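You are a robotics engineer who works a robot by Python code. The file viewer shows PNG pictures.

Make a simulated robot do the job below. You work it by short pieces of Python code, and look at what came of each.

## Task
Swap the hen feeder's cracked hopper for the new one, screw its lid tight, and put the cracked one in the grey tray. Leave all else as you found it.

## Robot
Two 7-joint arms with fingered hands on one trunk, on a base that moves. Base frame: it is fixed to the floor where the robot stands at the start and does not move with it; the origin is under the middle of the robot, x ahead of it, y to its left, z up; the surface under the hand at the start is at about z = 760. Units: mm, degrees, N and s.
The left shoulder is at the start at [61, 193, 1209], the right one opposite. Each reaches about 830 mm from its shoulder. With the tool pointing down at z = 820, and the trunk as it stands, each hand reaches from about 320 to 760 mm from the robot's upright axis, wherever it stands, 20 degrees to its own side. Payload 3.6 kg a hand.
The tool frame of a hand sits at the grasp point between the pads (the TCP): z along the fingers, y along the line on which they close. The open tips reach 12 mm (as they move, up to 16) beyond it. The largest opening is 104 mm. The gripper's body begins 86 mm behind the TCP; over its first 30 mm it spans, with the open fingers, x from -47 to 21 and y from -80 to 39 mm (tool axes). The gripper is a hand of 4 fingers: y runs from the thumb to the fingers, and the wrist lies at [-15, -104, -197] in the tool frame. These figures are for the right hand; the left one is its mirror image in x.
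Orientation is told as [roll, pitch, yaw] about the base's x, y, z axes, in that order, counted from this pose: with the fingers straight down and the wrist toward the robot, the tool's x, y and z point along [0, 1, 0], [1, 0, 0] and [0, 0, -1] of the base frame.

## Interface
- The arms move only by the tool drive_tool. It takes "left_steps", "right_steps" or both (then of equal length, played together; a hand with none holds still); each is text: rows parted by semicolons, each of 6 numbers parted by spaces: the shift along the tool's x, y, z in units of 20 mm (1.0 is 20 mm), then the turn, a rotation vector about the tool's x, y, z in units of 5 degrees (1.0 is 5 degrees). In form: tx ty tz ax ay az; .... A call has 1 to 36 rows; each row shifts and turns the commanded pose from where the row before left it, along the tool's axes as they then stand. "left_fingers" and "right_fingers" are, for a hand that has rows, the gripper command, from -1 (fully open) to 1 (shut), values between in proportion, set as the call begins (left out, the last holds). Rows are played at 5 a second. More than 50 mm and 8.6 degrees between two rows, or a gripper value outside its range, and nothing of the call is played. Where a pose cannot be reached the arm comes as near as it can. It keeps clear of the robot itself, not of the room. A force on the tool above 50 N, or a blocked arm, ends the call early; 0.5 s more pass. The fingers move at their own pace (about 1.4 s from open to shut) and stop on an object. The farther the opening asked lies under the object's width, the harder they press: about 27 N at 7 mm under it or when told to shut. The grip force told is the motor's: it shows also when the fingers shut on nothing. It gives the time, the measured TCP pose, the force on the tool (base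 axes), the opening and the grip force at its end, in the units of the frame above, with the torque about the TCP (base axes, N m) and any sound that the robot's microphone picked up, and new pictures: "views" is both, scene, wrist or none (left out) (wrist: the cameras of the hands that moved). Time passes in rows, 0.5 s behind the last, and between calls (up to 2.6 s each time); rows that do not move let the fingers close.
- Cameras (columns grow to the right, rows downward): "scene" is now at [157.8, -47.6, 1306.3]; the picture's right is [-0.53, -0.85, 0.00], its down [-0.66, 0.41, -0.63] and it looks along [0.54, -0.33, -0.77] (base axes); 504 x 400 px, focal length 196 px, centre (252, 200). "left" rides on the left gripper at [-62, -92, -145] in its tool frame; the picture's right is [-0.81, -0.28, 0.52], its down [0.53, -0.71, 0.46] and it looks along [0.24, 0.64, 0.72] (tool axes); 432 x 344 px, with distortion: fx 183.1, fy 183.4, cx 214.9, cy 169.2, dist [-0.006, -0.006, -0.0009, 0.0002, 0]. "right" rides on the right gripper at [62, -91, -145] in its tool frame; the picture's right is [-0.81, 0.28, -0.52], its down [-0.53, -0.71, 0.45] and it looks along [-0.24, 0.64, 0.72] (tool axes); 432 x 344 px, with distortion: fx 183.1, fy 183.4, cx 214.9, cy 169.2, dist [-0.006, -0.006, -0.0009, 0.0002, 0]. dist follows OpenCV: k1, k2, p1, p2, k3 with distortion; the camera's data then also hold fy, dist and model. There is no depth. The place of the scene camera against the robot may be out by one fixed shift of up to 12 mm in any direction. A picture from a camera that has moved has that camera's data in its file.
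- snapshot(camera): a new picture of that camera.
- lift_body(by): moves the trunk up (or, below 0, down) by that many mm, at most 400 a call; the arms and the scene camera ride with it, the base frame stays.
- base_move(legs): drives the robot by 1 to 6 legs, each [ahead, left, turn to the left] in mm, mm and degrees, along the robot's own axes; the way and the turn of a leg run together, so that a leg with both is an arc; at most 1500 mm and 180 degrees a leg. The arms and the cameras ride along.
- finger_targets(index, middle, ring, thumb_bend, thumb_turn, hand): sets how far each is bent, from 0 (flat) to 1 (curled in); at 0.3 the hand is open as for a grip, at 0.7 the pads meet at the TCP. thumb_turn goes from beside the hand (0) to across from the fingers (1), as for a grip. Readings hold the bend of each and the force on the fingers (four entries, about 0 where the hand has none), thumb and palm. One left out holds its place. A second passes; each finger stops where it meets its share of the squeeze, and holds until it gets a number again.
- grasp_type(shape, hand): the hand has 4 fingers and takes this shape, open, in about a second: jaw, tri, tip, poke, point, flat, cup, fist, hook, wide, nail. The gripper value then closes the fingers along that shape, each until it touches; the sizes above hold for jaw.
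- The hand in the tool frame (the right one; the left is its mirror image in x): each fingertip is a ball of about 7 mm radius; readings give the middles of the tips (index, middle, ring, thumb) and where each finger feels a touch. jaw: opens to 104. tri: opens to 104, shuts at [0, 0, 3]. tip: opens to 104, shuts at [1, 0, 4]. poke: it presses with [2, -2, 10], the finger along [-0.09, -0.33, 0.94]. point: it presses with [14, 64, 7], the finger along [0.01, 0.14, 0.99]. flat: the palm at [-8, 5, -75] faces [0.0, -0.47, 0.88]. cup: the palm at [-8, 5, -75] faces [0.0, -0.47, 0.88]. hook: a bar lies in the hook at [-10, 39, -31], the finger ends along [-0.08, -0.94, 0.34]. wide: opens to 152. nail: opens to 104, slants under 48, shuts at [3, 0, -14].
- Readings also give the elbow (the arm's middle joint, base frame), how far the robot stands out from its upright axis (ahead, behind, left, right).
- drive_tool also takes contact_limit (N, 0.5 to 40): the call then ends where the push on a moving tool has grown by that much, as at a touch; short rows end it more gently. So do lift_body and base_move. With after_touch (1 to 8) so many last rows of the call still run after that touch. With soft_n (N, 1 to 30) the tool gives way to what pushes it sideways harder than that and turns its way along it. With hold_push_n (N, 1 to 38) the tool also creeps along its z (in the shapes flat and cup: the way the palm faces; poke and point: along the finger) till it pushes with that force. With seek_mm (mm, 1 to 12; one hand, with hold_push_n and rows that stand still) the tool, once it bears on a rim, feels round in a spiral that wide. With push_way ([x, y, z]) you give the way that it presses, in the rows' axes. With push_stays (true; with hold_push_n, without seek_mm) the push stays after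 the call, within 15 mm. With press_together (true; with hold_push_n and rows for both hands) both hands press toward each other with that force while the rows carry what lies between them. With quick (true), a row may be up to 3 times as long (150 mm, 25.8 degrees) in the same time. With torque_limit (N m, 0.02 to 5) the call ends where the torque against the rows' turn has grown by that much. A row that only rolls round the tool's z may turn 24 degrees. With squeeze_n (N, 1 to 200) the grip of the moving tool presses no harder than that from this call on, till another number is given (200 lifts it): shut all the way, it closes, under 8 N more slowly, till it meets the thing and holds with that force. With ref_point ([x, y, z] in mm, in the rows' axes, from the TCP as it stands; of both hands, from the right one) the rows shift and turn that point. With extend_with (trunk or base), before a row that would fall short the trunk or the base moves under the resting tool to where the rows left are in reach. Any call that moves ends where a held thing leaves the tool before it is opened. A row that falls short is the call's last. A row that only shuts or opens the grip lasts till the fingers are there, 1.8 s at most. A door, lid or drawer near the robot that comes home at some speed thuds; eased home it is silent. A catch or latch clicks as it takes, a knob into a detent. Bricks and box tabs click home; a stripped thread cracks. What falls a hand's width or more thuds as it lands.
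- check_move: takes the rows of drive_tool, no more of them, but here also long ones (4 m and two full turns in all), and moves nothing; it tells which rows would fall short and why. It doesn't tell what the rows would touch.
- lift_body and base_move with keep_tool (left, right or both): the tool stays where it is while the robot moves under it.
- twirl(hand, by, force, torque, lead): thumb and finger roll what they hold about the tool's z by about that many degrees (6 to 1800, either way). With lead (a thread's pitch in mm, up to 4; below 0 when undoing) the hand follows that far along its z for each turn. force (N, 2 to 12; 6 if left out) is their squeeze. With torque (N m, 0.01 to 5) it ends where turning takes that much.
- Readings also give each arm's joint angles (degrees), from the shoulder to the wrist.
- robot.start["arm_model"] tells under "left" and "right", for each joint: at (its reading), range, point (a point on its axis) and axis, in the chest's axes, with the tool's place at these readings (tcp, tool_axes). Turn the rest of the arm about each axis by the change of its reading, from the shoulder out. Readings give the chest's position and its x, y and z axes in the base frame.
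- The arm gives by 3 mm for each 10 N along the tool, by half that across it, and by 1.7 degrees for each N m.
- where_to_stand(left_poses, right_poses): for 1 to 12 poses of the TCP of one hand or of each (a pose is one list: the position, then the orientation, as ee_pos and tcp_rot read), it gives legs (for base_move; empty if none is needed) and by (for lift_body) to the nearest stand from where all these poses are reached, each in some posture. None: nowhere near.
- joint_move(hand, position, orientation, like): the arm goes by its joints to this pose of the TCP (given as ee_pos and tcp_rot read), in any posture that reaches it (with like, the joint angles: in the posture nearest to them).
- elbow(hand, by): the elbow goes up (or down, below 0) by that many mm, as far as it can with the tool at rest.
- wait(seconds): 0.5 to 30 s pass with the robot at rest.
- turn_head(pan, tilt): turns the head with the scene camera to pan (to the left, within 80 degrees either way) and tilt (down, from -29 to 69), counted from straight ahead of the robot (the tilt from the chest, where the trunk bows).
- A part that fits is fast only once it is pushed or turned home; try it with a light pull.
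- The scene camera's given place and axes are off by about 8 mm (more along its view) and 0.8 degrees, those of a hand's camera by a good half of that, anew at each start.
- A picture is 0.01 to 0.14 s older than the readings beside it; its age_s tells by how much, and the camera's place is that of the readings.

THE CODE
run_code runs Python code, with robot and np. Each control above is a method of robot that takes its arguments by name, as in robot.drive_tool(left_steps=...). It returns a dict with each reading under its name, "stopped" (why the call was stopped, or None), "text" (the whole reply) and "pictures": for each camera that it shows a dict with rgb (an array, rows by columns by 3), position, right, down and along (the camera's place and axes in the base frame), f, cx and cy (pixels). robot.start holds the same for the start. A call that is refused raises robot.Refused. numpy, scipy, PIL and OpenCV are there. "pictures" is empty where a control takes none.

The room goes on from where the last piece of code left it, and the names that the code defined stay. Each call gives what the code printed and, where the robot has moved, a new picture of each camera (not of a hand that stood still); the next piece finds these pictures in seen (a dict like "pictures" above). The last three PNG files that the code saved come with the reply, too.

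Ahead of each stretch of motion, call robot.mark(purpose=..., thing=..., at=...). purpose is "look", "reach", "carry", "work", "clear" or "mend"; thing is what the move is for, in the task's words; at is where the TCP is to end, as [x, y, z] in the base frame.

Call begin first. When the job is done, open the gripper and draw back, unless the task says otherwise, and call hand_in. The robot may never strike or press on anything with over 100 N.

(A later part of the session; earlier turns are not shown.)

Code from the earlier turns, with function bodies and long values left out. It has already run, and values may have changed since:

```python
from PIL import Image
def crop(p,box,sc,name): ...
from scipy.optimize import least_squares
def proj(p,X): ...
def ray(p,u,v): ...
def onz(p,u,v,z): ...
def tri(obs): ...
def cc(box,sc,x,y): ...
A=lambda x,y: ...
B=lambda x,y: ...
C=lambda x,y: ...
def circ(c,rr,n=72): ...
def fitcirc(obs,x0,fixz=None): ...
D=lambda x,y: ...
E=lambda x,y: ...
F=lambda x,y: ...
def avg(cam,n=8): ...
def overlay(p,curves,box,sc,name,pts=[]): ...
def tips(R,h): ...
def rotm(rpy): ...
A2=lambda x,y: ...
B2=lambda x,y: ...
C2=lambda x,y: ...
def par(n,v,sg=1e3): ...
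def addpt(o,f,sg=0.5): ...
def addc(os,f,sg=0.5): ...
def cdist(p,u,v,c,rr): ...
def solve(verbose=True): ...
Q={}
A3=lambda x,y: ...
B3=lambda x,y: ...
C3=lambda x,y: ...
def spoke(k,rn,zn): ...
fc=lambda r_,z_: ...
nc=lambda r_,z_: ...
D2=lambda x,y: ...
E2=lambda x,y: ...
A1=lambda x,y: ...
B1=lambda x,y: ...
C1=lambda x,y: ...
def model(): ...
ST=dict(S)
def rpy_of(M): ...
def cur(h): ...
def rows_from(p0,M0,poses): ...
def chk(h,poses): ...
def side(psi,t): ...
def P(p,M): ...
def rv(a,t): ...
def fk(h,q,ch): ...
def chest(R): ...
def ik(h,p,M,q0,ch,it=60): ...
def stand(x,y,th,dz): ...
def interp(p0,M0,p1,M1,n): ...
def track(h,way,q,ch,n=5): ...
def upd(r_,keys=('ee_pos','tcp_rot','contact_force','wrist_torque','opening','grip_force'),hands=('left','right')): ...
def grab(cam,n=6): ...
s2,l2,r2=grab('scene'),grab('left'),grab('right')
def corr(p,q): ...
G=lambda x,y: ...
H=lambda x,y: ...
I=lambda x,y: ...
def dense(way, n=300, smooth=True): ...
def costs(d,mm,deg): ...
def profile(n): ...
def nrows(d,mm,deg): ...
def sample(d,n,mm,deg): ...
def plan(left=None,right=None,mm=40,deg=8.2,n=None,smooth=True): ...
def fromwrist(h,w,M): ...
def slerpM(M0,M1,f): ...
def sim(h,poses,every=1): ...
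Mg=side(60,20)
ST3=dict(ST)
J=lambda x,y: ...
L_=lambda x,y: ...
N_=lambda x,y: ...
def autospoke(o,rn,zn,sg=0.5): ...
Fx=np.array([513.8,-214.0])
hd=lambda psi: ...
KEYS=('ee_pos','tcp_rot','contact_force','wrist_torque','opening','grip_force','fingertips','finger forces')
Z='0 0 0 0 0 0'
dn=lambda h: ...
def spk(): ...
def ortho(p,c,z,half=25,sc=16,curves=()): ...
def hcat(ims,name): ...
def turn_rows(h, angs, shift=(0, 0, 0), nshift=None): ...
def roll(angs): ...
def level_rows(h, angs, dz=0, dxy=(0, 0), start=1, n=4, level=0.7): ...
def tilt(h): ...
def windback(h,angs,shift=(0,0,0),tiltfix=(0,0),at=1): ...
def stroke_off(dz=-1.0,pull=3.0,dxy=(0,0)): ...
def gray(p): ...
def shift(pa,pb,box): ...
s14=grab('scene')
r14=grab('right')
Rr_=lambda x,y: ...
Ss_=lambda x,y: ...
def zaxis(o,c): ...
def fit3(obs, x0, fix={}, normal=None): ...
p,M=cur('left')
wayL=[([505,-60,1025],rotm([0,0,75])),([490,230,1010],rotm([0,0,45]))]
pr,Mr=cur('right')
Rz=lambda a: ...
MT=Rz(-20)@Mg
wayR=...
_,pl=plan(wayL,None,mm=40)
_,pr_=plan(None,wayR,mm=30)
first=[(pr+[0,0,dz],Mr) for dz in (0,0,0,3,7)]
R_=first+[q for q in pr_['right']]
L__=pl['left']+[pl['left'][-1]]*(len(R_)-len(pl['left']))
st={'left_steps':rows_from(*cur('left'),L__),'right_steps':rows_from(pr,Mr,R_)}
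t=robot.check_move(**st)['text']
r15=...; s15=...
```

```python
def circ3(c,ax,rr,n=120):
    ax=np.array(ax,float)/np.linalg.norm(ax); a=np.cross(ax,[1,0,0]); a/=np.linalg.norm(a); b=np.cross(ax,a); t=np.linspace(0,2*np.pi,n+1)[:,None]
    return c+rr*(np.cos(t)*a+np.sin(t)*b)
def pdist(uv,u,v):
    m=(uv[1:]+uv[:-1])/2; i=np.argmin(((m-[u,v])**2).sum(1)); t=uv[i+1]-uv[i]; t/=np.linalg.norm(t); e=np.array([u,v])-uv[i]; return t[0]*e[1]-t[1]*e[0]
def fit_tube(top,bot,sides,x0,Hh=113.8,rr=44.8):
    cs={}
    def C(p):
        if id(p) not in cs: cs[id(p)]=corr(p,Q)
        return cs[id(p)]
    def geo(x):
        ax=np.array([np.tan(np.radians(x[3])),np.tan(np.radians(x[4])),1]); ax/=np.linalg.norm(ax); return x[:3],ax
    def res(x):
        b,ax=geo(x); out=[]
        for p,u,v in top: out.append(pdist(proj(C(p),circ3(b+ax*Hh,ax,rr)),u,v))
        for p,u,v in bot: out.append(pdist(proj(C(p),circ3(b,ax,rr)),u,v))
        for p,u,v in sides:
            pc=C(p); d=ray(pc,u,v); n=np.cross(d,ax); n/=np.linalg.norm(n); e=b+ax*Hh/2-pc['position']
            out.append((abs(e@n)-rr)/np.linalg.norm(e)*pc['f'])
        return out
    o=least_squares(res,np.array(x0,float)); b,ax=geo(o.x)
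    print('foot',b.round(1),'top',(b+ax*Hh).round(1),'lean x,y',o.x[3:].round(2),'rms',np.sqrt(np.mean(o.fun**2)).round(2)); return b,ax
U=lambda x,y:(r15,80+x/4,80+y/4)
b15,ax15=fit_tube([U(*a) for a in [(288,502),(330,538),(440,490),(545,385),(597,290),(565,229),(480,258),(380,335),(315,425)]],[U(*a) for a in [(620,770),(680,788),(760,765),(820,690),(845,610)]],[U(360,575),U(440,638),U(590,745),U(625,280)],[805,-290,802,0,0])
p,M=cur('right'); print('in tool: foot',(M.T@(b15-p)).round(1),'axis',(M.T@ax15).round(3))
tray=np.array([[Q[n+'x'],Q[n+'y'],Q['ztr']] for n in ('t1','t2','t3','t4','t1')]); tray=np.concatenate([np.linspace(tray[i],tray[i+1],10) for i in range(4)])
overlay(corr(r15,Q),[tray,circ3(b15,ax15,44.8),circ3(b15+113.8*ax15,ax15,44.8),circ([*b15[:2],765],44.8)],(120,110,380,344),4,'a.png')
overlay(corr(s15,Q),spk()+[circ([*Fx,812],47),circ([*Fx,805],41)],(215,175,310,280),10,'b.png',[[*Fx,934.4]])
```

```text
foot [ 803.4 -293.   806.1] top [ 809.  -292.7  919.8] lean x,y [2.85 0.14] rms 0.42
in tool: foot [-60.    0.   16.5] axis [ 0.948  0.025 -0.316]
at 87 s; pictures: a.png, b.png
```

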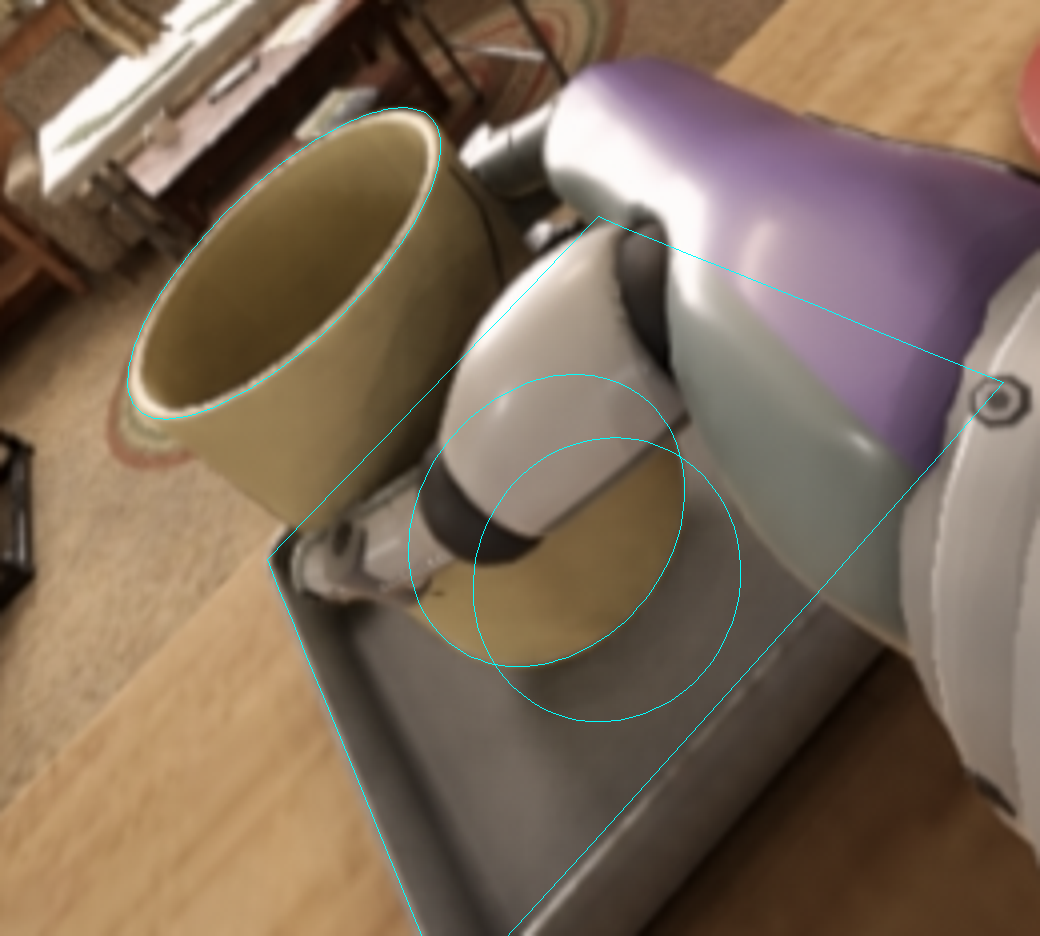

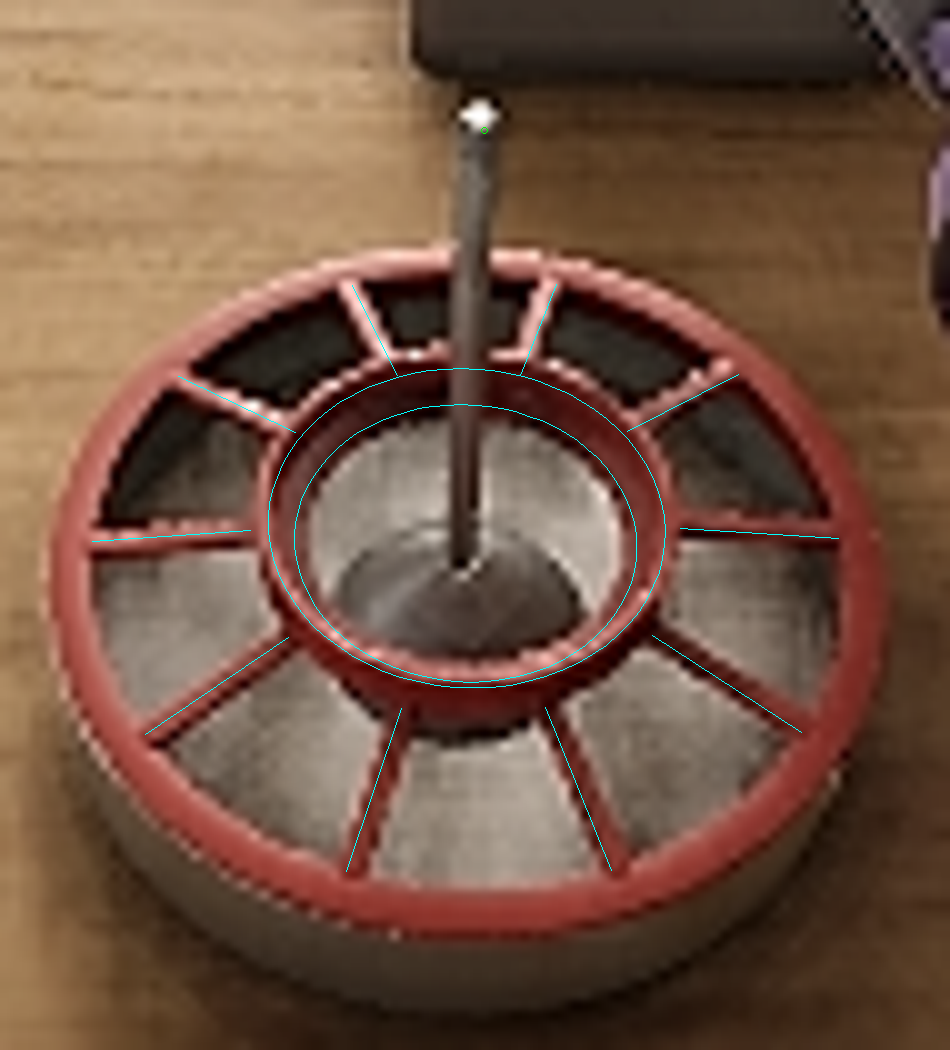

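```python
p,M=cur('right'); M2=rv([0,1,0],np.radians(-2.2))@M
poses=[(p+[-1*f,0,-dz],slerpM(M,M2,f)) for dz,f in [(5,.2),(10,.4),(15,.6),(20,.8),(25,1),(30,1),(35,1),(38,1),(41,1),(44,1),(47,1),(50,1)]]
robot.mark(purpose='carry',thing='the cracked hopper into the grey tray',at=[807,-289,826])
r_=upd(robot.drive_tool(right_steps=rows_from(p,M,poses),contact_limit=3.5),keys=KEYS,hands=('right',))
r16=grab('right'); s16=grab('scene'); crop(r16,(120,110,380,344),4,'a.png'); crop(s16,(230,110,370,230),7,'b.png')
```

```text
t 89.4 stopped: stopped in row 11 (right hand): the force on the tool changed by as much as was asked; the commanded pose now lies on the row's line, as far along as the tool got
  right {'ee_pos': [806.4, -288.5, 830.3], 'tcp_rot': [71.1, -1.0, -49.7], 'contact_force': [0.3, -0.6, 0.9], 'wrist_torque': [0.0, -0.1, 0.01], 'opening': 87.0, 'grip_force': 27.2, 'fingertips': [[6.3, 52.9, 3.5], [-10.8, 50.0, 5.5], [-26.2, 50.7, 1.2], [0.9, -45.9, 3.4]], 'finger forces': [14.9, 8.1, 4.2, 0.0, 27.4, 0.0]}
  | right joints allow a turn about the tool's z of: [80.0, -50.0]
  | stopped in row 11 (right hand): the force on the tool changed by as much as was asked; the commanded pose now lies on the row's line, as far along as the tool got
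at 89 s; pictures: scene, right, a.png, b.png
```

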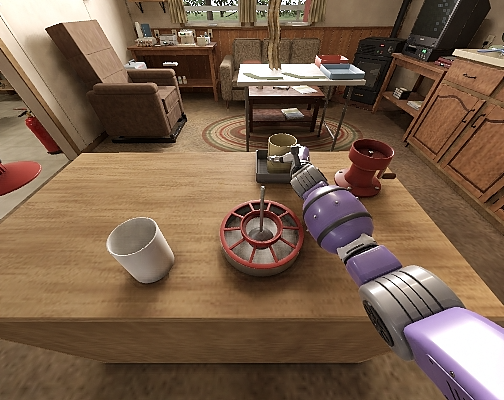

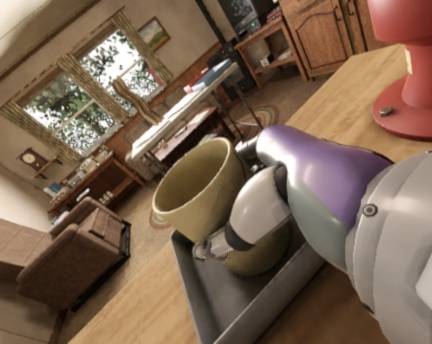

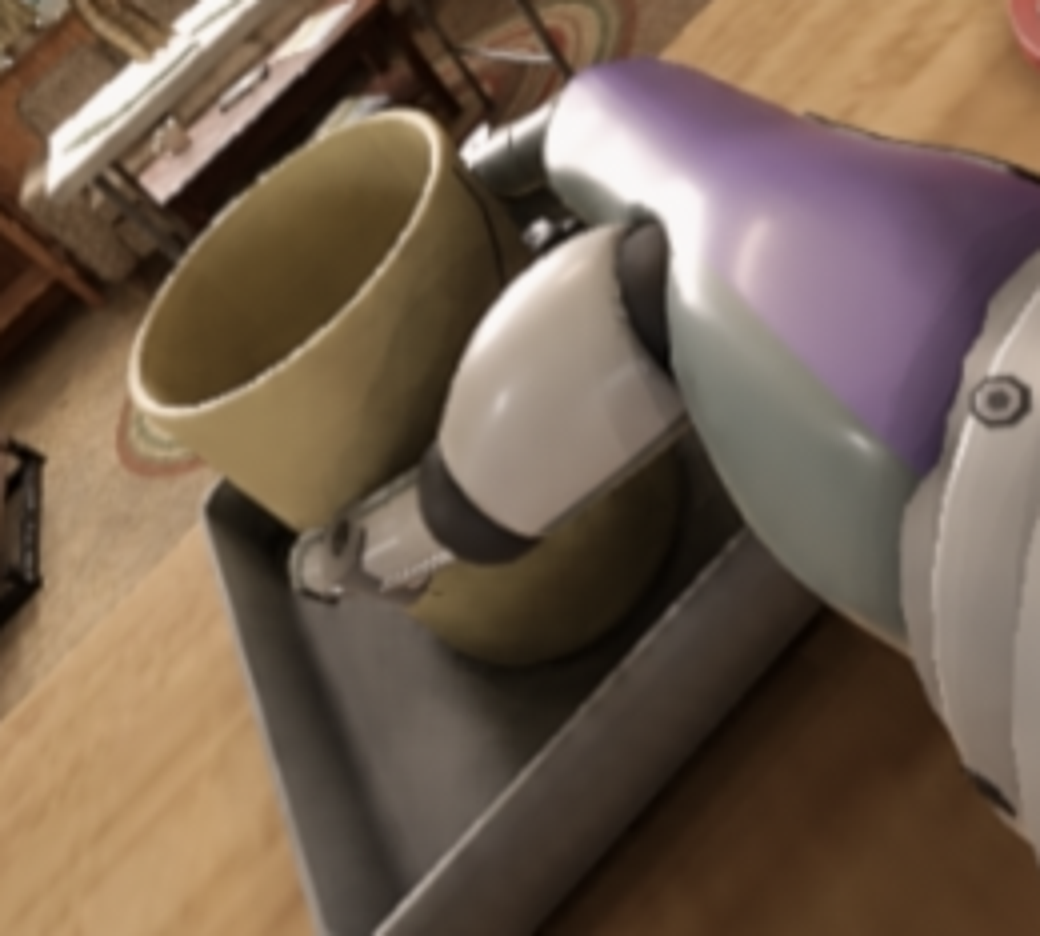

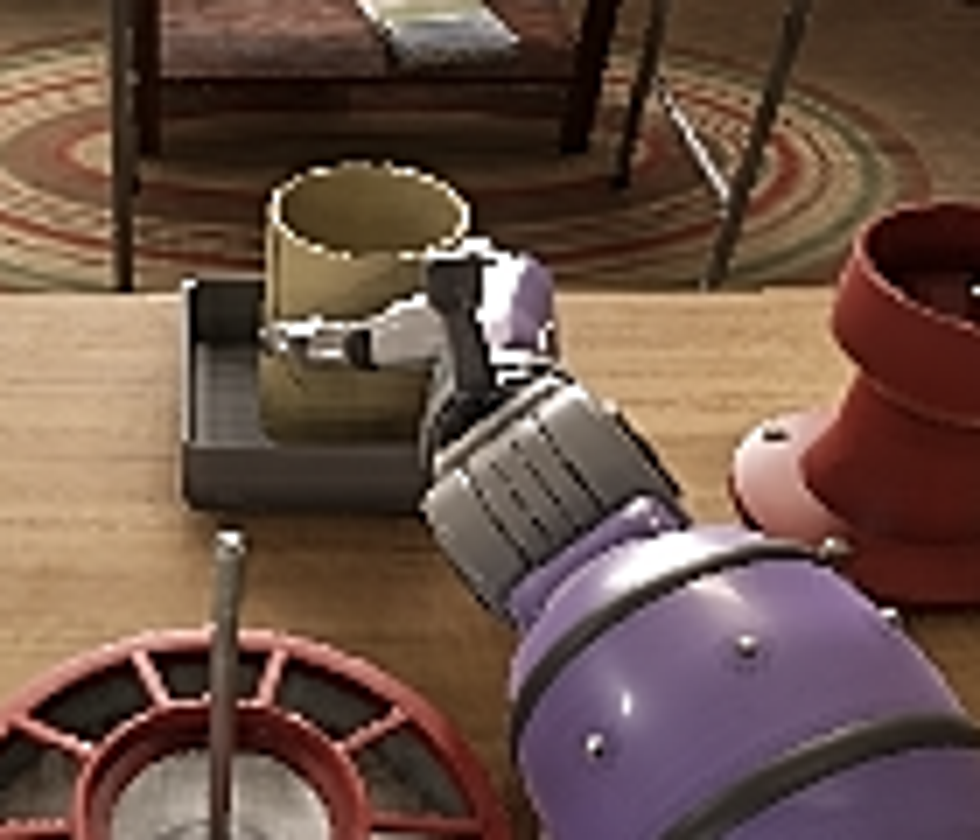

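```python
def cylpts(c,rr,z0,z1): 
    return np.concatenate([circ([*c,z],rr,36) for z in np.arange(z0,z1+1,8).tolist()+[z1]])
NW=np.array([Q['nx'],Q['ny']])
OBST=dict(rod=cylpts(Fx,5,800,936),pan=np.concatenate([circ([*Fx,807],100),circ([*Fx,816],52)]),new=cylpts(NW,45,762,877),old=cylpts([804,-290],45,800,881),mill=cylpts([735,-548],75,762,900))
def boxd(X,lo,hi): return np.linalg.norm(np.maximum(0,np.maximum(np.array(lo)-X,X-np.array(hi))),axis=1).min()
def segd(X,a,b):
    t=np.clip((X-a)@(b-a)/((b-a)@(b-a)),0,1); return np.linalg.norm(X-a-t[:,None]*(b-a),axis=1).min()
def clear(poses,names,h='right'):
    q=np.array(ST[h+'_joint angles']); ch=chest(ST)
    for i,(p,M) in enumerate(poses):
        q,e1,e2,pts=ik(h,p,M,q,ch,20); o={}
        for n in names:
            X=OBST[n]; Xt=(X-p)@M
            o[n]=round(min(boxd(Xt,[-47,50,-70],[24,74,13]),boxd(Xt,[-15,-70,-90],[15,-50,13]),boxd(Xt,[-47,-80,-129],[24,50,-65]),segd(X,pts[3],pts[5])-65,segd(X,pts[6],p+M@[-10,-30,-110])-45))
        print(i+1,p.round(),q.round(),round(e1,1),o)
p,M=cur('right'); MN=side(72,20); gN=np.array([*NW,761.6+66])+3*hd(72); preN=gN-MN[:,2]*90
way=[(p+[-18,-15,25],M),(p+[-55,-30,80],side(41,20)),([640,-290,1000],side(48,20)),([510,-200,1025],side(62,20)),([425,-100,975],side(70,20)),(preN,MN)]
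_,pp=plan(None,way,mm=40); clear(pp['right'],['rod','pan','new','old','mill'])
print(robot.check_move(right_steps=rows_from(p,M,pp['right']+[(gN,MN)]))['text'])
```

```text
1 [ 797. -297.  843.] [ 73.   7. -25.  62. -15. -27. 115.] 0.0 {'rod': 71, 'pan': 27, 'new': 290, 'old': 4, 'mill': 50}
2 [ 780. -309.  868.] [ 71.  11. -25.  73.  -9. -34. 111.] 0.0 {'rod': 78, 'pan': 51, 'new': 299, 'old': 6, 'mill': 41}
3 [ 759. -318.  900.] [ 70.  15. -25.  83.  -3. -42. 108.] 0.0 {'rod': 84, 'pan': 82, 'new': 310, 'old': 16, 'mill': 39}
4 [ 734. -317.  930.] [ 68.  18. -24.  93.   1. -50. 105.] 0.0 {'rod': 91, 'pan': 107, 'new': 317, 'old': 31, 'mill': 48}
5 [ 706. -311.  957.] [ 67.  19. -23. 102.   4. -56. 104.] 0.0 {'rod': 103, 'pan': 128, 'new': 322, 'old': 52, 'mill': 68}
6 [ 676. -303.  981.] [ 66.  20. -22. 110.   7. -62. 103.] 0.0 {'rod': 100, 'pan': 146, 'new': 307, 'old': 77, 'mill': 96}
7 [ 644. -291.  999.] [ 65.  21. -22. 118.   8. -68. 102.] 0.0 {'rod': 88, 'pan': 160, 'new': 288, 'old': 103, 'mill': 125}
8 [ 609. -275. 1009.] [ 63.  22. -22. 125.  11. -72. 101.] 0.0 {'rod': 69, 'pan': 166, 'new': 266, 'old': 127, 'mill': 155}
9 [ 577. -255. 1017.] [ 63.  21. -23. 131.  12. -75. 101.] 0.0 {'rod': 63, 'pan': 163, 'new': 244, 'old': 152, 'mill': 186}
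10 [ 546. -231. 1022.] [ 62.  20. -25. 136.  12. -79. 102.] 0.0 {'rod': 69, 'pan': 161, 'new': 223, 'old': 179, 'mill': 219}
11 [ 517. -206. 1025.] [ 62.  18. -28. 140.  11. -82. 102.] 0.0 {'rod': 60, 'pan': 160, 'new': 204, 'old': 207, 'mill': 252}
12 [ 488. -180. 1022.] [ 61.  16. -32. 143.   8. -85. 103.] 1.0 {'rod': 40, 'pan': 158, 'new': 185, 'old': 236, 'mill': 284}
13 [ 461. -153. 1011.] [ 58.  12. -37. 143.   3. -84. 101.] 11.7 {'rod': 34, 'pan': 148, 'new': 164, 'old': 264, 'mill': 315}
14 [ 438. -126.  996.] [ 54.   9. -43. 143.  -4. -82. 101.] 14.0 {'rod': 36, 'pan': 131, 'new': 143, 'old': 290, 'mill': 344}
15 [425. -98. 973.] [ 50.   8. -48. 143.  -8. -79. 101.] 1.1 {'rod': 47, 'pan': 115, 'new': 114, 'old': 308, 'mill': 367}
16 [422. -75. 942.] [ 46.   8. -52. 138. -13. -72. 102.] 0.0 {'rod': 56, 'pan': 87, 'new': 81, 'old': 314, 'mill': 379}
17 [421. -58. 906.] [ 42.   8. -54. 133. -18. -64. 104.] 0.0 {'rod': 69, 'pan': 59, 'new': 56, 'old': 318, 'mill': 389}
18 [421. -46. 875.] [ 40.   9. -55. 128. -21. -57. 106.] 0.0 {'rod': 78, 'pan': 35, 'new': 40, 'old': 323, 'mill': 397}
19 [421. -41. 858.] [ 38.   8. -55. 125. -22. -53. 107.] 0.0 {'rod': 82, 'pan': 22, 'new': 34, 'old': 324, 'mill': 400}
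right hand would fall short: row 13, 14 (row 13: joint 4 at its end (1 is at the shoulder); short by 19.0 mm and 1.0 degrees; another posture of the arm reaches the last pose; with extend_with the robot looks for a place from which the rows are in reach)
right fingertips at the last pose, as now bent (base frame): [[501.0, 30.0, 831.0], [497.0, 26.0, 814.0], [494.0, 18.0, 801.0], [407.0, 60.0, 826.0]]
at 89 s; pictures: scene
```

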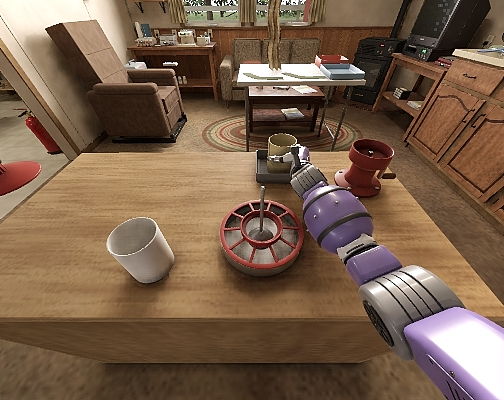

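```python
way=[(p+[-16,-13,30],M),(p+[-45,-20,90],side(40,20)),([660,-270,1003],side(45,20)),([540,-185,1025],side(56,20)),([470,-105,1012],side(65,20)),([432,-58,945],side(71,20)),(preN,MN)]
_,pp=plan(None,way,mm=40); clear(pp['right'],['rod','pan','new','old','mill'])
rows=';'.join([Z]*3)+';'+rows_from(p,M,pp['right'])
t=robot.check_move(right_steps=rows)['text']; print(t)
```

```text
1 [ 799. -296.  844.] [ 74.   7. -25.  61. -15. -27. 115.] 0.0 {'rod': 70, 'pan': 28, 'new': 290, 'old': 4, 'mill': 51}
2 [ 785. -304.  873.] [ 72.  10. -25.  71. -10. -34. 111.] 0.0 {'rod': 74, 'pan': 52, 'new': 296, 'old': 4, 'mill': 45}
3 [ 769. -308.  908.] [ 72.  13. -25.  81.  -5. -43. 108.] 0.0 {'rod': 75, 'pan': 81, 'new': 302, 'old': 9, 'mill': 45}
4 [ 746. -306.  939.] [ 71.  14. -24.  90.  -2. -51. 106.] 0.0 {'rod': 81, 'pan': 104, 'new': 307, 'old': 21, 'mill': 60}
5 [ 720. -298.  966.] [ 70.  15. -24.  98.   0. -57. 104.] 0.0 {'rod': 89, 'pan': 120, 'new': 308, 'old': 45, 'mill': 82}
6 [ 691. -285.  988.] [ 69.  15. -23. 106.   1. -64. 103.] 0.0 {'rod': 93, 'pan': 132, 'new': 303, 'old': 70, 'mill': 110}
7 [ 659. -269. 1003.] [ 68.  15. -24. 114.   1. -70. 103.] 0.0 {'rod': 74, 'pan': 140, 'new': 279, 'old': 93, 'mill': 140}
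8 [ 626. -251. 1012.] [ 66.  15. -25. 121.   3. -74. 102.] 0.0 {'rod': 65, 'pan': 146, 'new': 254, 'old': 116, 'mill': 168}
9 [ 595. -229. 1019.] [ 65.  14. -26. 126.   3. -78. 102.] 0.0 {'rod': 70, 'pan': 150, 'new': 229, 'old': 142, 'mill': 199}
10 [ 564. -206. 1024.] [ 64.  12. -29. 131.   2. -82. 102.] 0.0 {'rod': 75, 'pan': 151, 'new': 206, 'old': 170, 'mill': 232}
11 [ 535. -180. 1025.] [ 64.  10. -32. 135.   0. -85. 102.] 0.0 {'rod': 67, 'pan': 150, 'new': 184, 'old': 199, 'mill': 264}
12 [ 509. -152. 1022.] [ 63.   8. -37. 137.  -2. -86. 103.] 0.0 {'rod': 52, 'pan': 147, 'new': 163, 'old': 228, 'mill': 296}
13 [ 484. -123. 1017.] [ 62.   6. -41. 138.  -5. -87. 103.] 0.0 {'rod': 51, 'pan': 144, 'new': 144, 'old': 257, 'mill': 329}
14 [ 461.  -94. 1005.] [ 60.   4. -46. 138.  -7. -85. 104.] 0.0 {'rod': 51, 'pan': 145, 'new': 126, 'old': 286, 'mill': 359}
15 [444. -73. 978.] [ 55.   5. -51. 137. -11. -80. 105.] 0.0 {'rod': 49, 'pan': 123, 'new': 97, 'old': 303, 'mill': 375}
16 [432. -58. 945.] [ 51.   7. -54. 135. -13. -72. 106.] 0.0 {'rod': 62, 'pan': 94, 'new': 68, 'old': 312, 'mill': 384}
17 [425. -48. 908.] [ 46.   8. -56. 131. -18. -65. 107.] 0.0 {'rod': 74, 'pan': 64, 'new': 47, 'old': 319, 'mill': 394}
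18 [421. -42. 876.] [ 42.   9. -57. 127. -21. -58. 109.] 0.0 {'rod': 81, 'pan': 37, 'new': 38, 'old': 324, 'mill': 399}
19 [421. -41. 858.] [ 40.  10. -56. 125. -23. -54. 110.] 0.0 {'rod': 82, 'pan': 22, 'new': 34, 'old': 324, 'mill': 400}
every row is in reach
right fingertips at the last pose, as now bent (base frame): [[475.0, -50.0, 862.0], [470.0, -54.0, 845.0], [467.0, -62.0, 832.0], [380.0, -20.0, 857.0]]
at 89 s; pictures: scene
```

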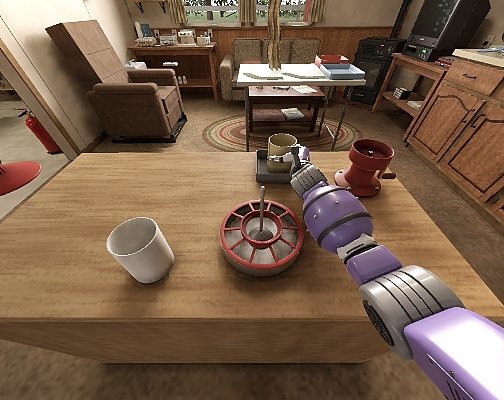

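```python
robot.mark(purpose='clear',thing='let go of the cracked hopper in the grey tray',at=list(cur('right')[0]))
r_=upd(robot.drive_tool(right_steps=Z,right_fingers=-1),keys=KEYS,hands=('right',))
if r_['right_opening']>100:
    robot.mark(purpose='reach',thing='the new hopper',at=list(preN))
    st,pp=plan(None,way,mm=40)
    r_=upd(robot.drive_tool(**st),keys=KEYS,hands=('right',))
s17=grab('scene'); r17=grab('right'); l17=grab('left')
nm=[circ([*NW,Q['zn']],Q['rn']),circ([*NW,Q['zt']],Q['rn'])]
overlay(corr(s17,Q),nm+spk(),(90,110,370,320),5,'a.png',tips(ST,'right'))
overlay(corr(r17,Q),nm,(90,130,330,344),5,'b.png')
```

```text
t 94.5 stopped: None
  right {'ee_pos': [806.7, -288.7, 830.0], 'tcp_rot': [71.0, -0.9, -49.7], 'contact_force': [-0.4, 0.5, -0.4], 'wrist_torque': [0.03, 0.0, -0.01], 'opening': 94.6, 'grip_force': 0.0, 'fingertips': [[6.4, 59.2, 3.3], [-10.9, 58.5, 5.0], [-27.1, 59.5, 0.2], [0.0, -58.8, 0.6]], 'finger forces': [0.0, 0.0, 0.0, 0.0, 0.0, 0.0]}
  | right joints allow a turn about the tool's z of: [80.0, -50.0]
at 96 s; pictures: scene, right, a.png, b.png
```

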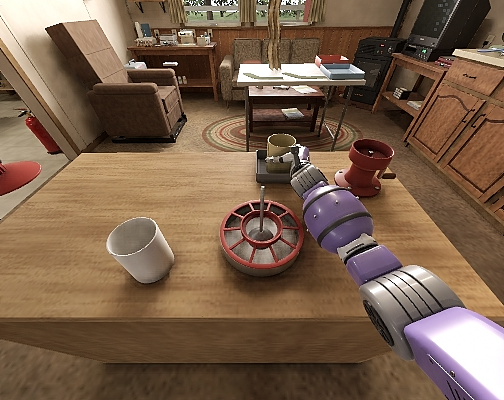

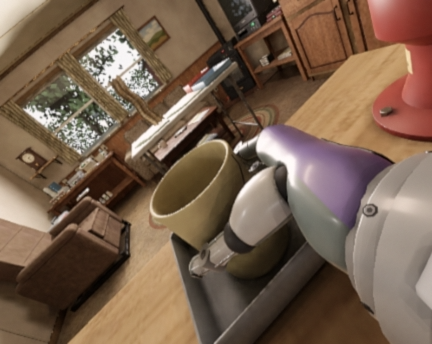

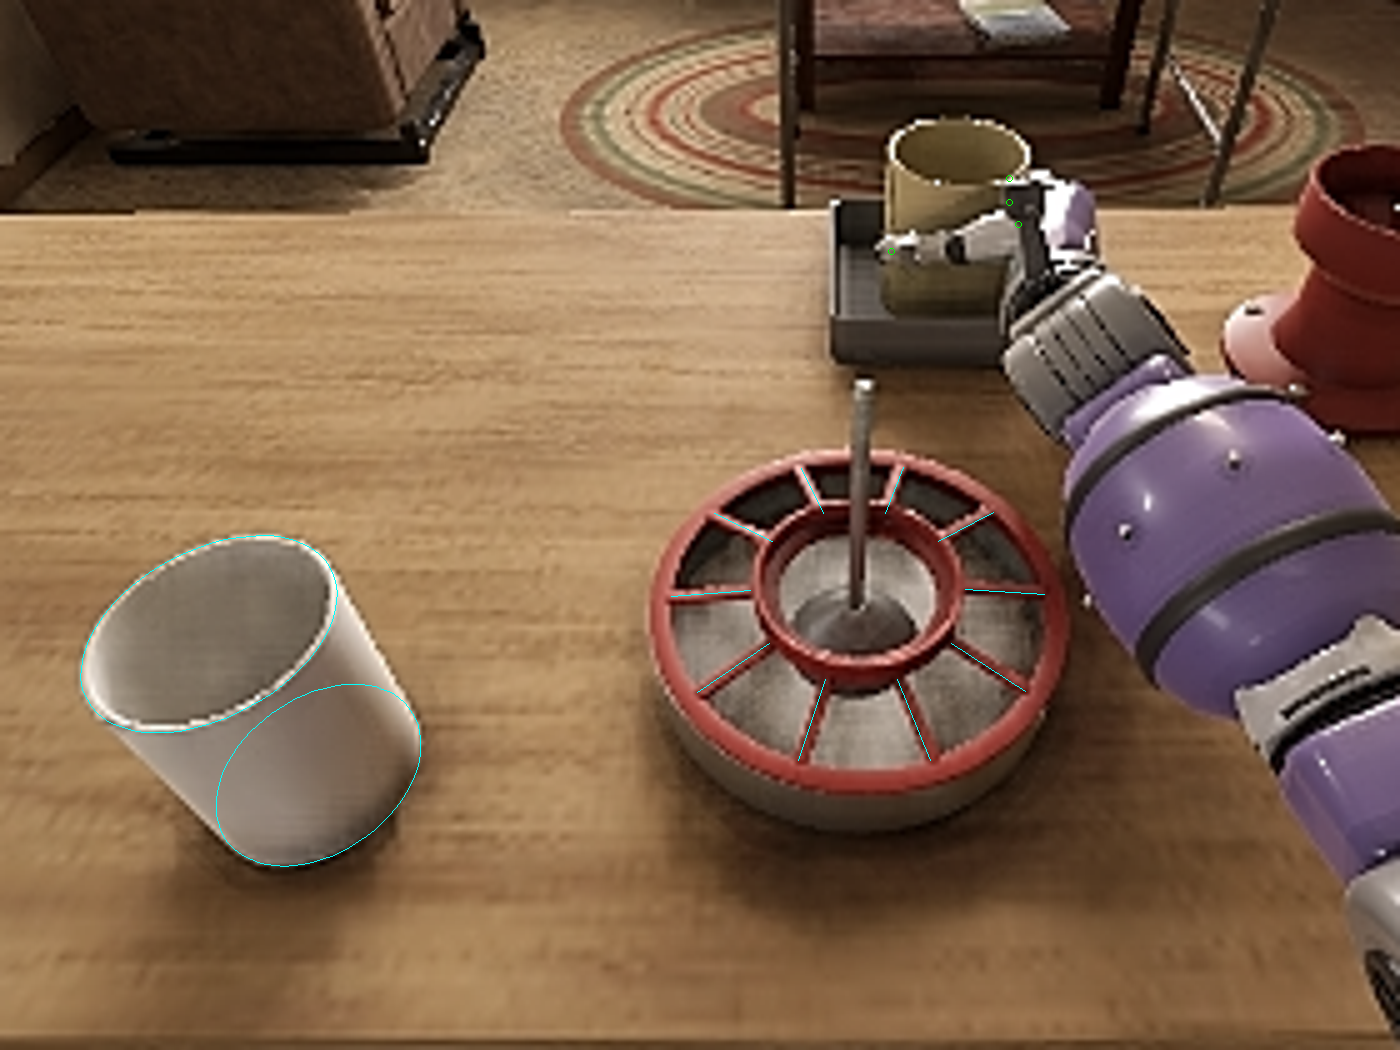

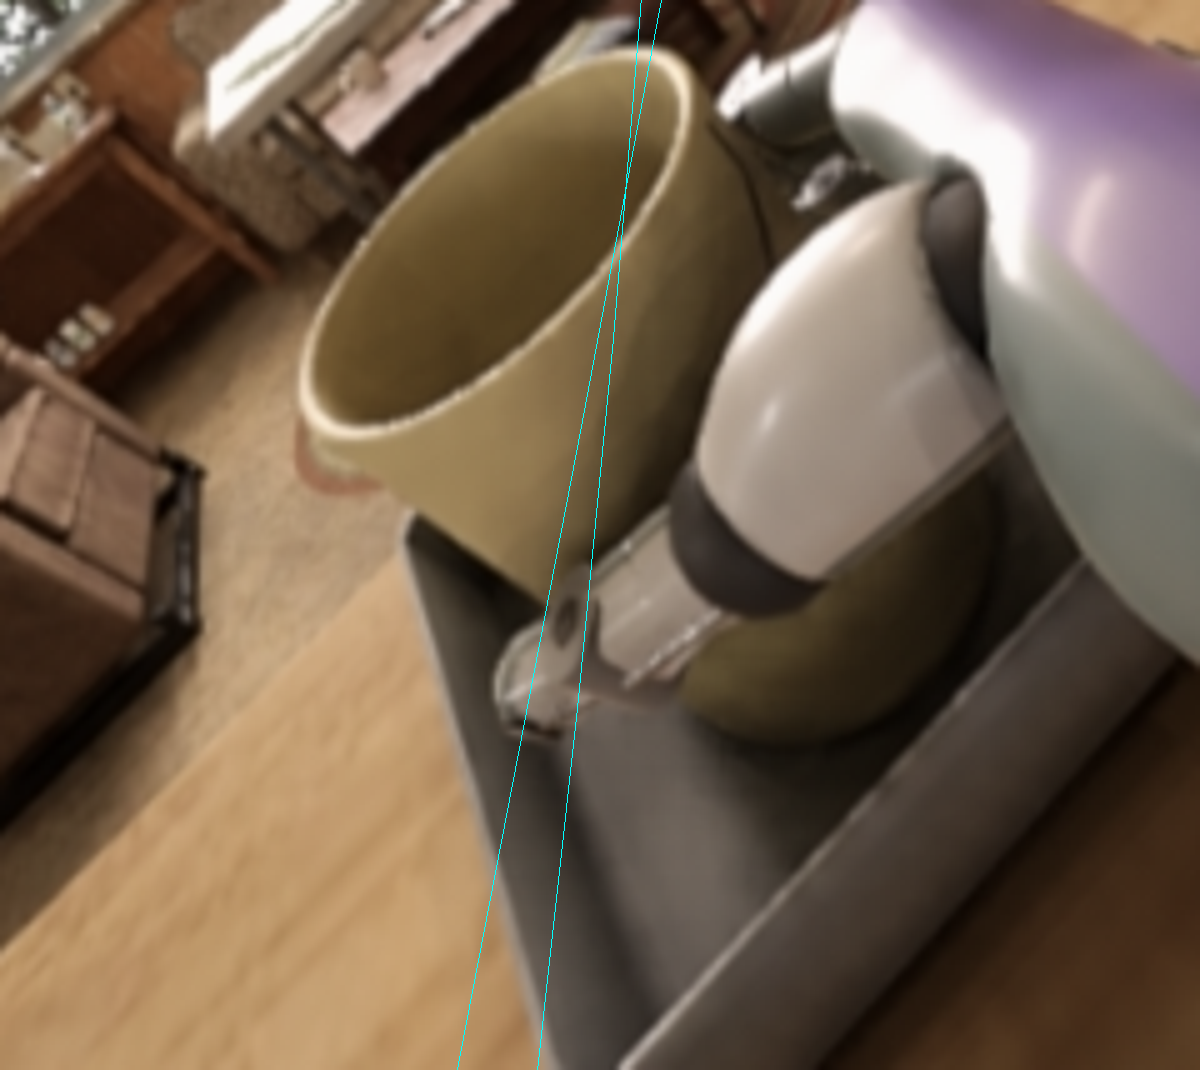

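```python
robot.mark(purpose='reach',thing='the new hopper',at=list(preN))
st,pp=plan(None,way,mm=40)
r_=upd(robot.drive_tool(**st,right_fingers=-1),keys=KEYS,hands=('right',))
s17=grab('scene'); r17=grab('right'); l17=grab('left')
overlay(corr(s17,Q),nm+spk(),(90,110,370,320),5,'a.png',tips(ST,'right'))
overlay(corr(r17,Q),nm,(90,130,330,344),5,'b.png')
```

```text
t 100.0 stopped: None
  right {'ee_pos': [421.6, -39.1, 855.7], 'tcp_rot': [69.7, 0.0, -18.4], 'contact_force': [-0.7, 0.3, -0.4], 'wrist_torque': [0.02, -0.02, 0.0], 'opening': 94.6, 'grip_force': 0.1, 'fingertips': [[6.4, 59.2, 3.3], [-10.9, 58.5, 5.0], [-27.1, 59.5, 0.2], [0.0, -58.8, 0.6]], 'finger forces': [0.0, 0.0, 0.0, 0.0, 0.0, 0.0]}
  | right joints allow a turn about the tool's z of: [110.0, -60.0]
at 101 s; pictures: scene, right, a.png, b.png
```

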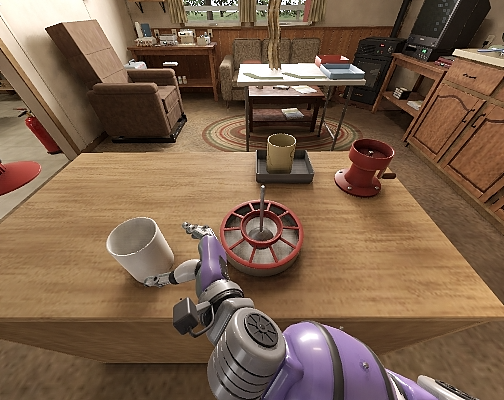

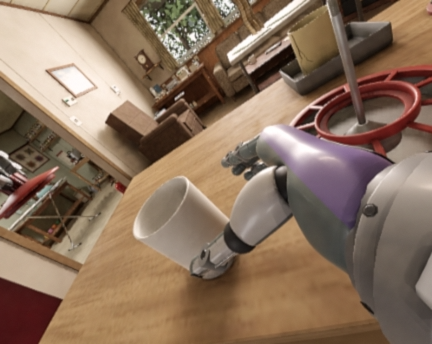

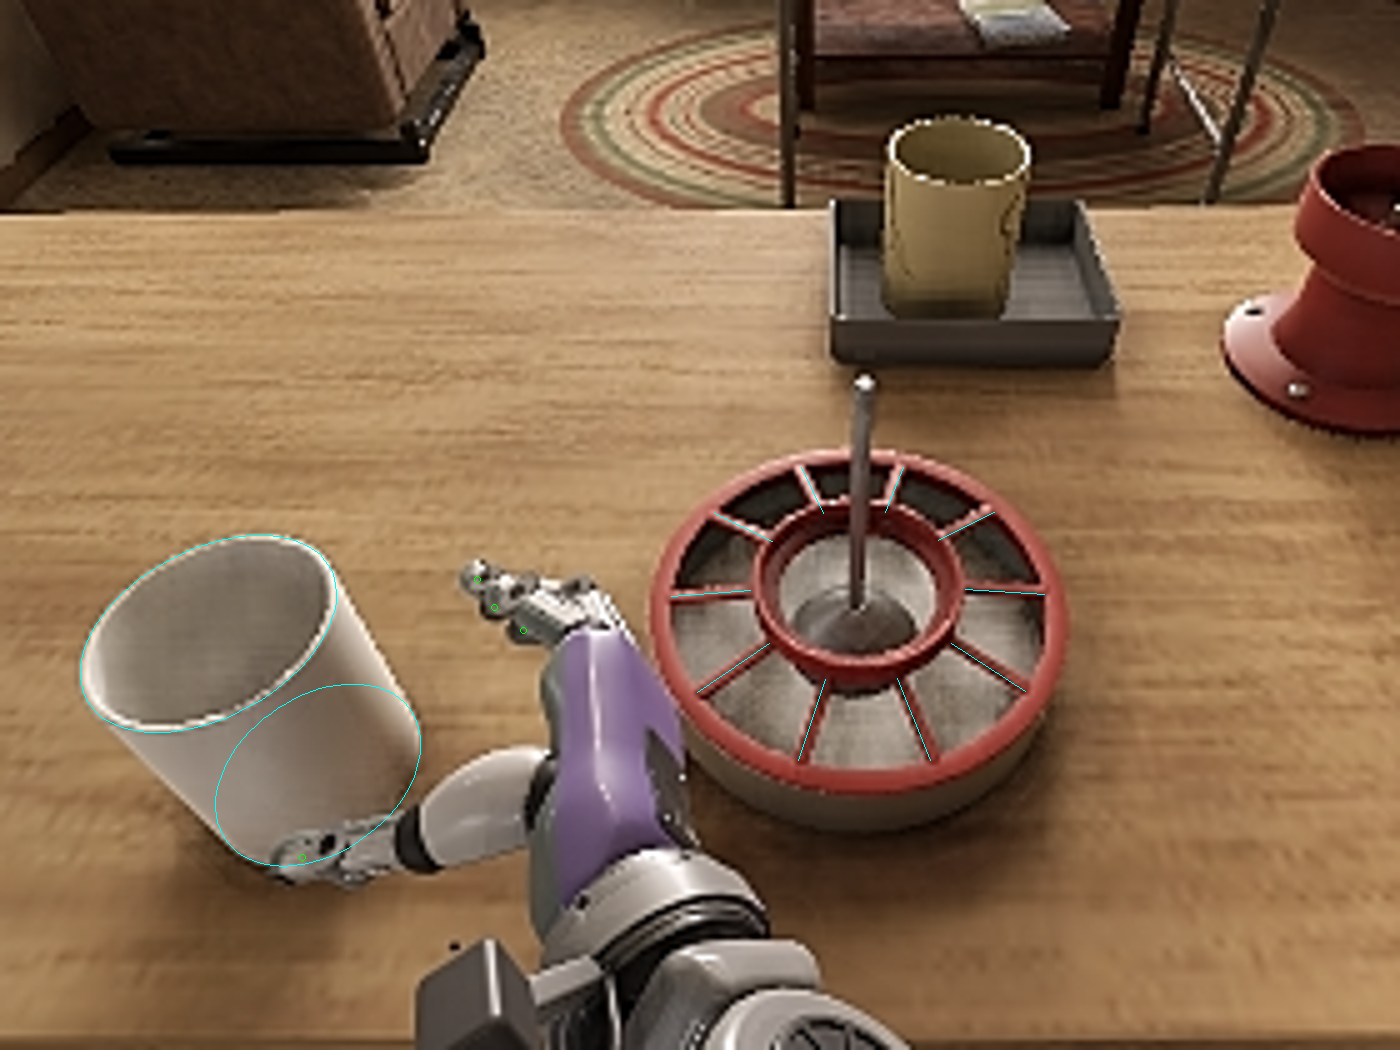

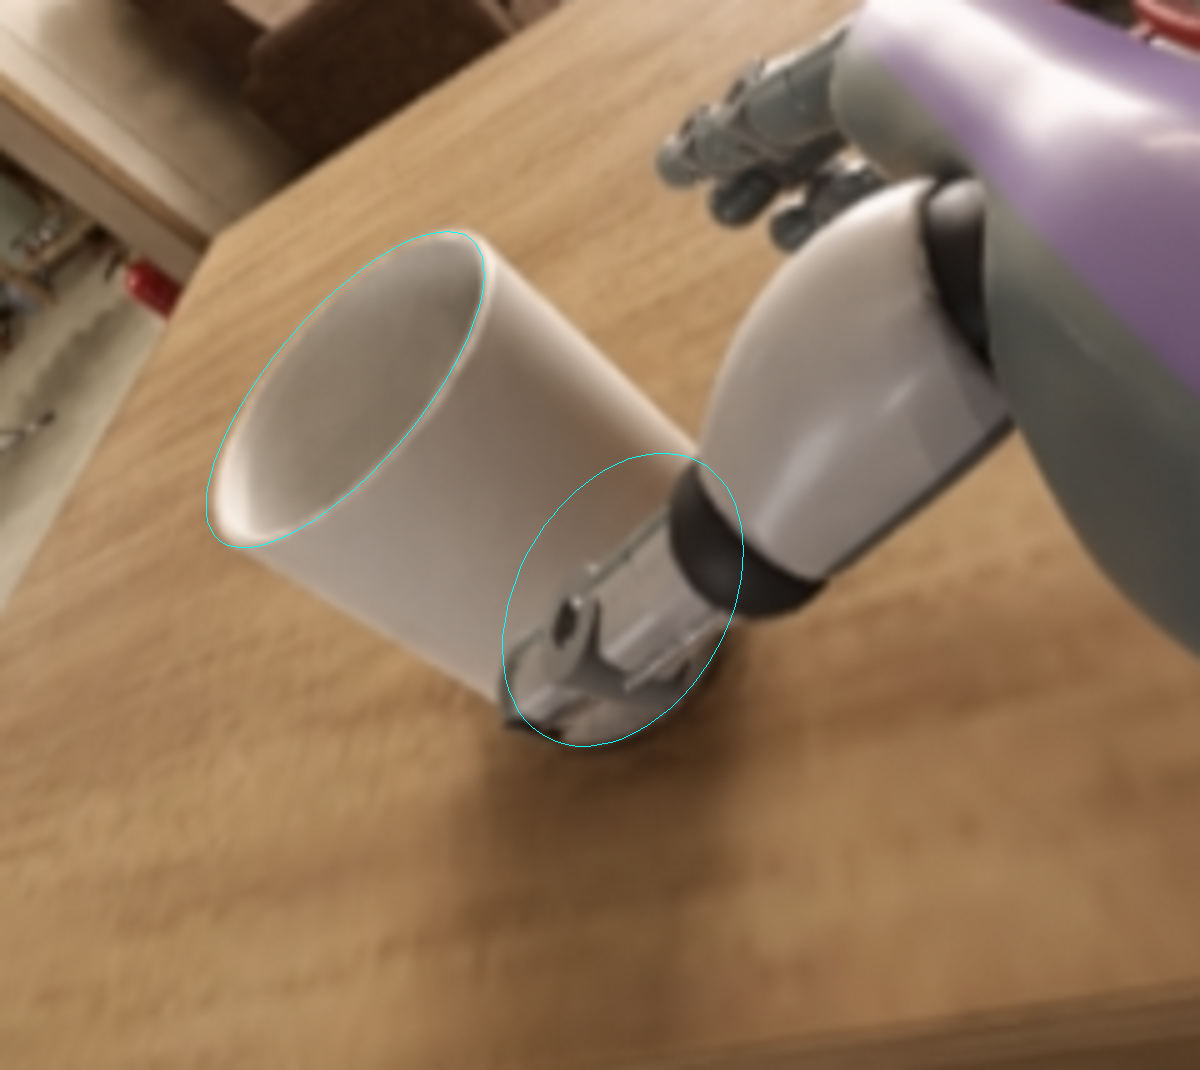

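```python
print(ST['right_bend'],ST3['right_bend'],ST['right_shape'])
print(ST['text'])
cr=lambda p,box,sc:Image.fromarray(np.clip(p['rgb'],0,255).astype('uint8')).crop(box).resize(((box[2]-box[0])*sc,(box[3]-box[1])*sc),Image.BICUBIC)
hcat([cr(p,(180,125,300,290),6) for p in (r2,r17)],'a.png')
crop(s17,(130,205,240,310),10,'b.png')
V=lambda x,y:(r17,90+x/5,130+y/5)
print(fit3([V(*a) for a in [(212,515),(245,548),(350,495),(450,380),(492,280),(460,228),(370,270),(260,390)]],[446,36,876,45],{2:876.1,3:44.8}))
```

```text
[0.3, 0.3, 0.3, 0.35, 0.97] [0.3, 0.3, 0.3, 0.3, 0.97] jaw
time_s: 100.0
left_ee_pos: [488.1, 230.0, 1010.7]
left_tcp_rot: [0.1, 0.4, 45.2]
left_contact_force: [-0.5, -0.1, -1.3]
left_wrist_torque: [0.01, 0.04, -0.03]
left_opening: 19.9
left_grip_force: 15.3
left_shape: tri
left_bend: [0.63, 0.63, 1.0, 0.6, 1.0]
left_finger forces: [8.1, 6.8, 0.0, 0.0, 14.0, 0.1]
left_fingertips: [[-9.0, 15.1, 4.9], [9.1, 17.1, 4.0], [25.0, -4.0, -65.6], [0.3, -21.2, 3.1]]
left_touch: [[-6.7, 12.2, 4.9], [8.2, 12.8, 3.0], -, [2.4, -16.5, 2.7]]
left_joint angles: [152.1, 80.1, -101.8, 112.5, 65.5, -94.5, 72.6]
left_elbow: [155.7, 294.2, 1133.4]
right_ee_pos: [421.6, -39.1, 855.7]
right_tcp_rot: [69.7, 0.0, -18.4]
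right_contact_force: [-0.7, 0.3, -0.4]
right_wrist_torque: [0.02, -0.02, 0.0]
right_opening: 94.6
right_grip_force: 0.1
right_shape: jaw
right_bend: [0.3, 0.3, 0.3, 0.35, 0.97]
right_finger forces: [0.0, 0.0, 0.0, 0.0, 0.0, 0.0]
right_fingertips: [[6.4, 59.2, 3.3], [-10.9, 58.5, 5.0], [-27.1, 59.5, 0.2], [0.0, -58.8, 0.6]]
right_joint angles: [51.3, 15.2, -67.1, 124.2, -25.7, -60.1, 124.7]
right_elbow: [190.9, -446.0, 811.3]
right joints allow a turn about the tool's z of: [110.0, -60.0]
trunk travel left (down, up): [-330.0, 206.0]
robot x, y, heading: [-1.2, -202.4, -0.1]
stands out: [530.0, 278.0, 561.0, 319.0]
chest position: [65.0, -199.6, 1108.7]
chest axes: [[0.8413, 0.0, -0.5406], [0.0, 1.0, 0.0], [0.5406, 0.0, 0.8413]]
head pan, tilt: [0.1, 45.0]
(array([445.1,  33.8, 876.1,  44.8]), np.float64(0.45))
at 101 s; pictures: a.png, b.png
```

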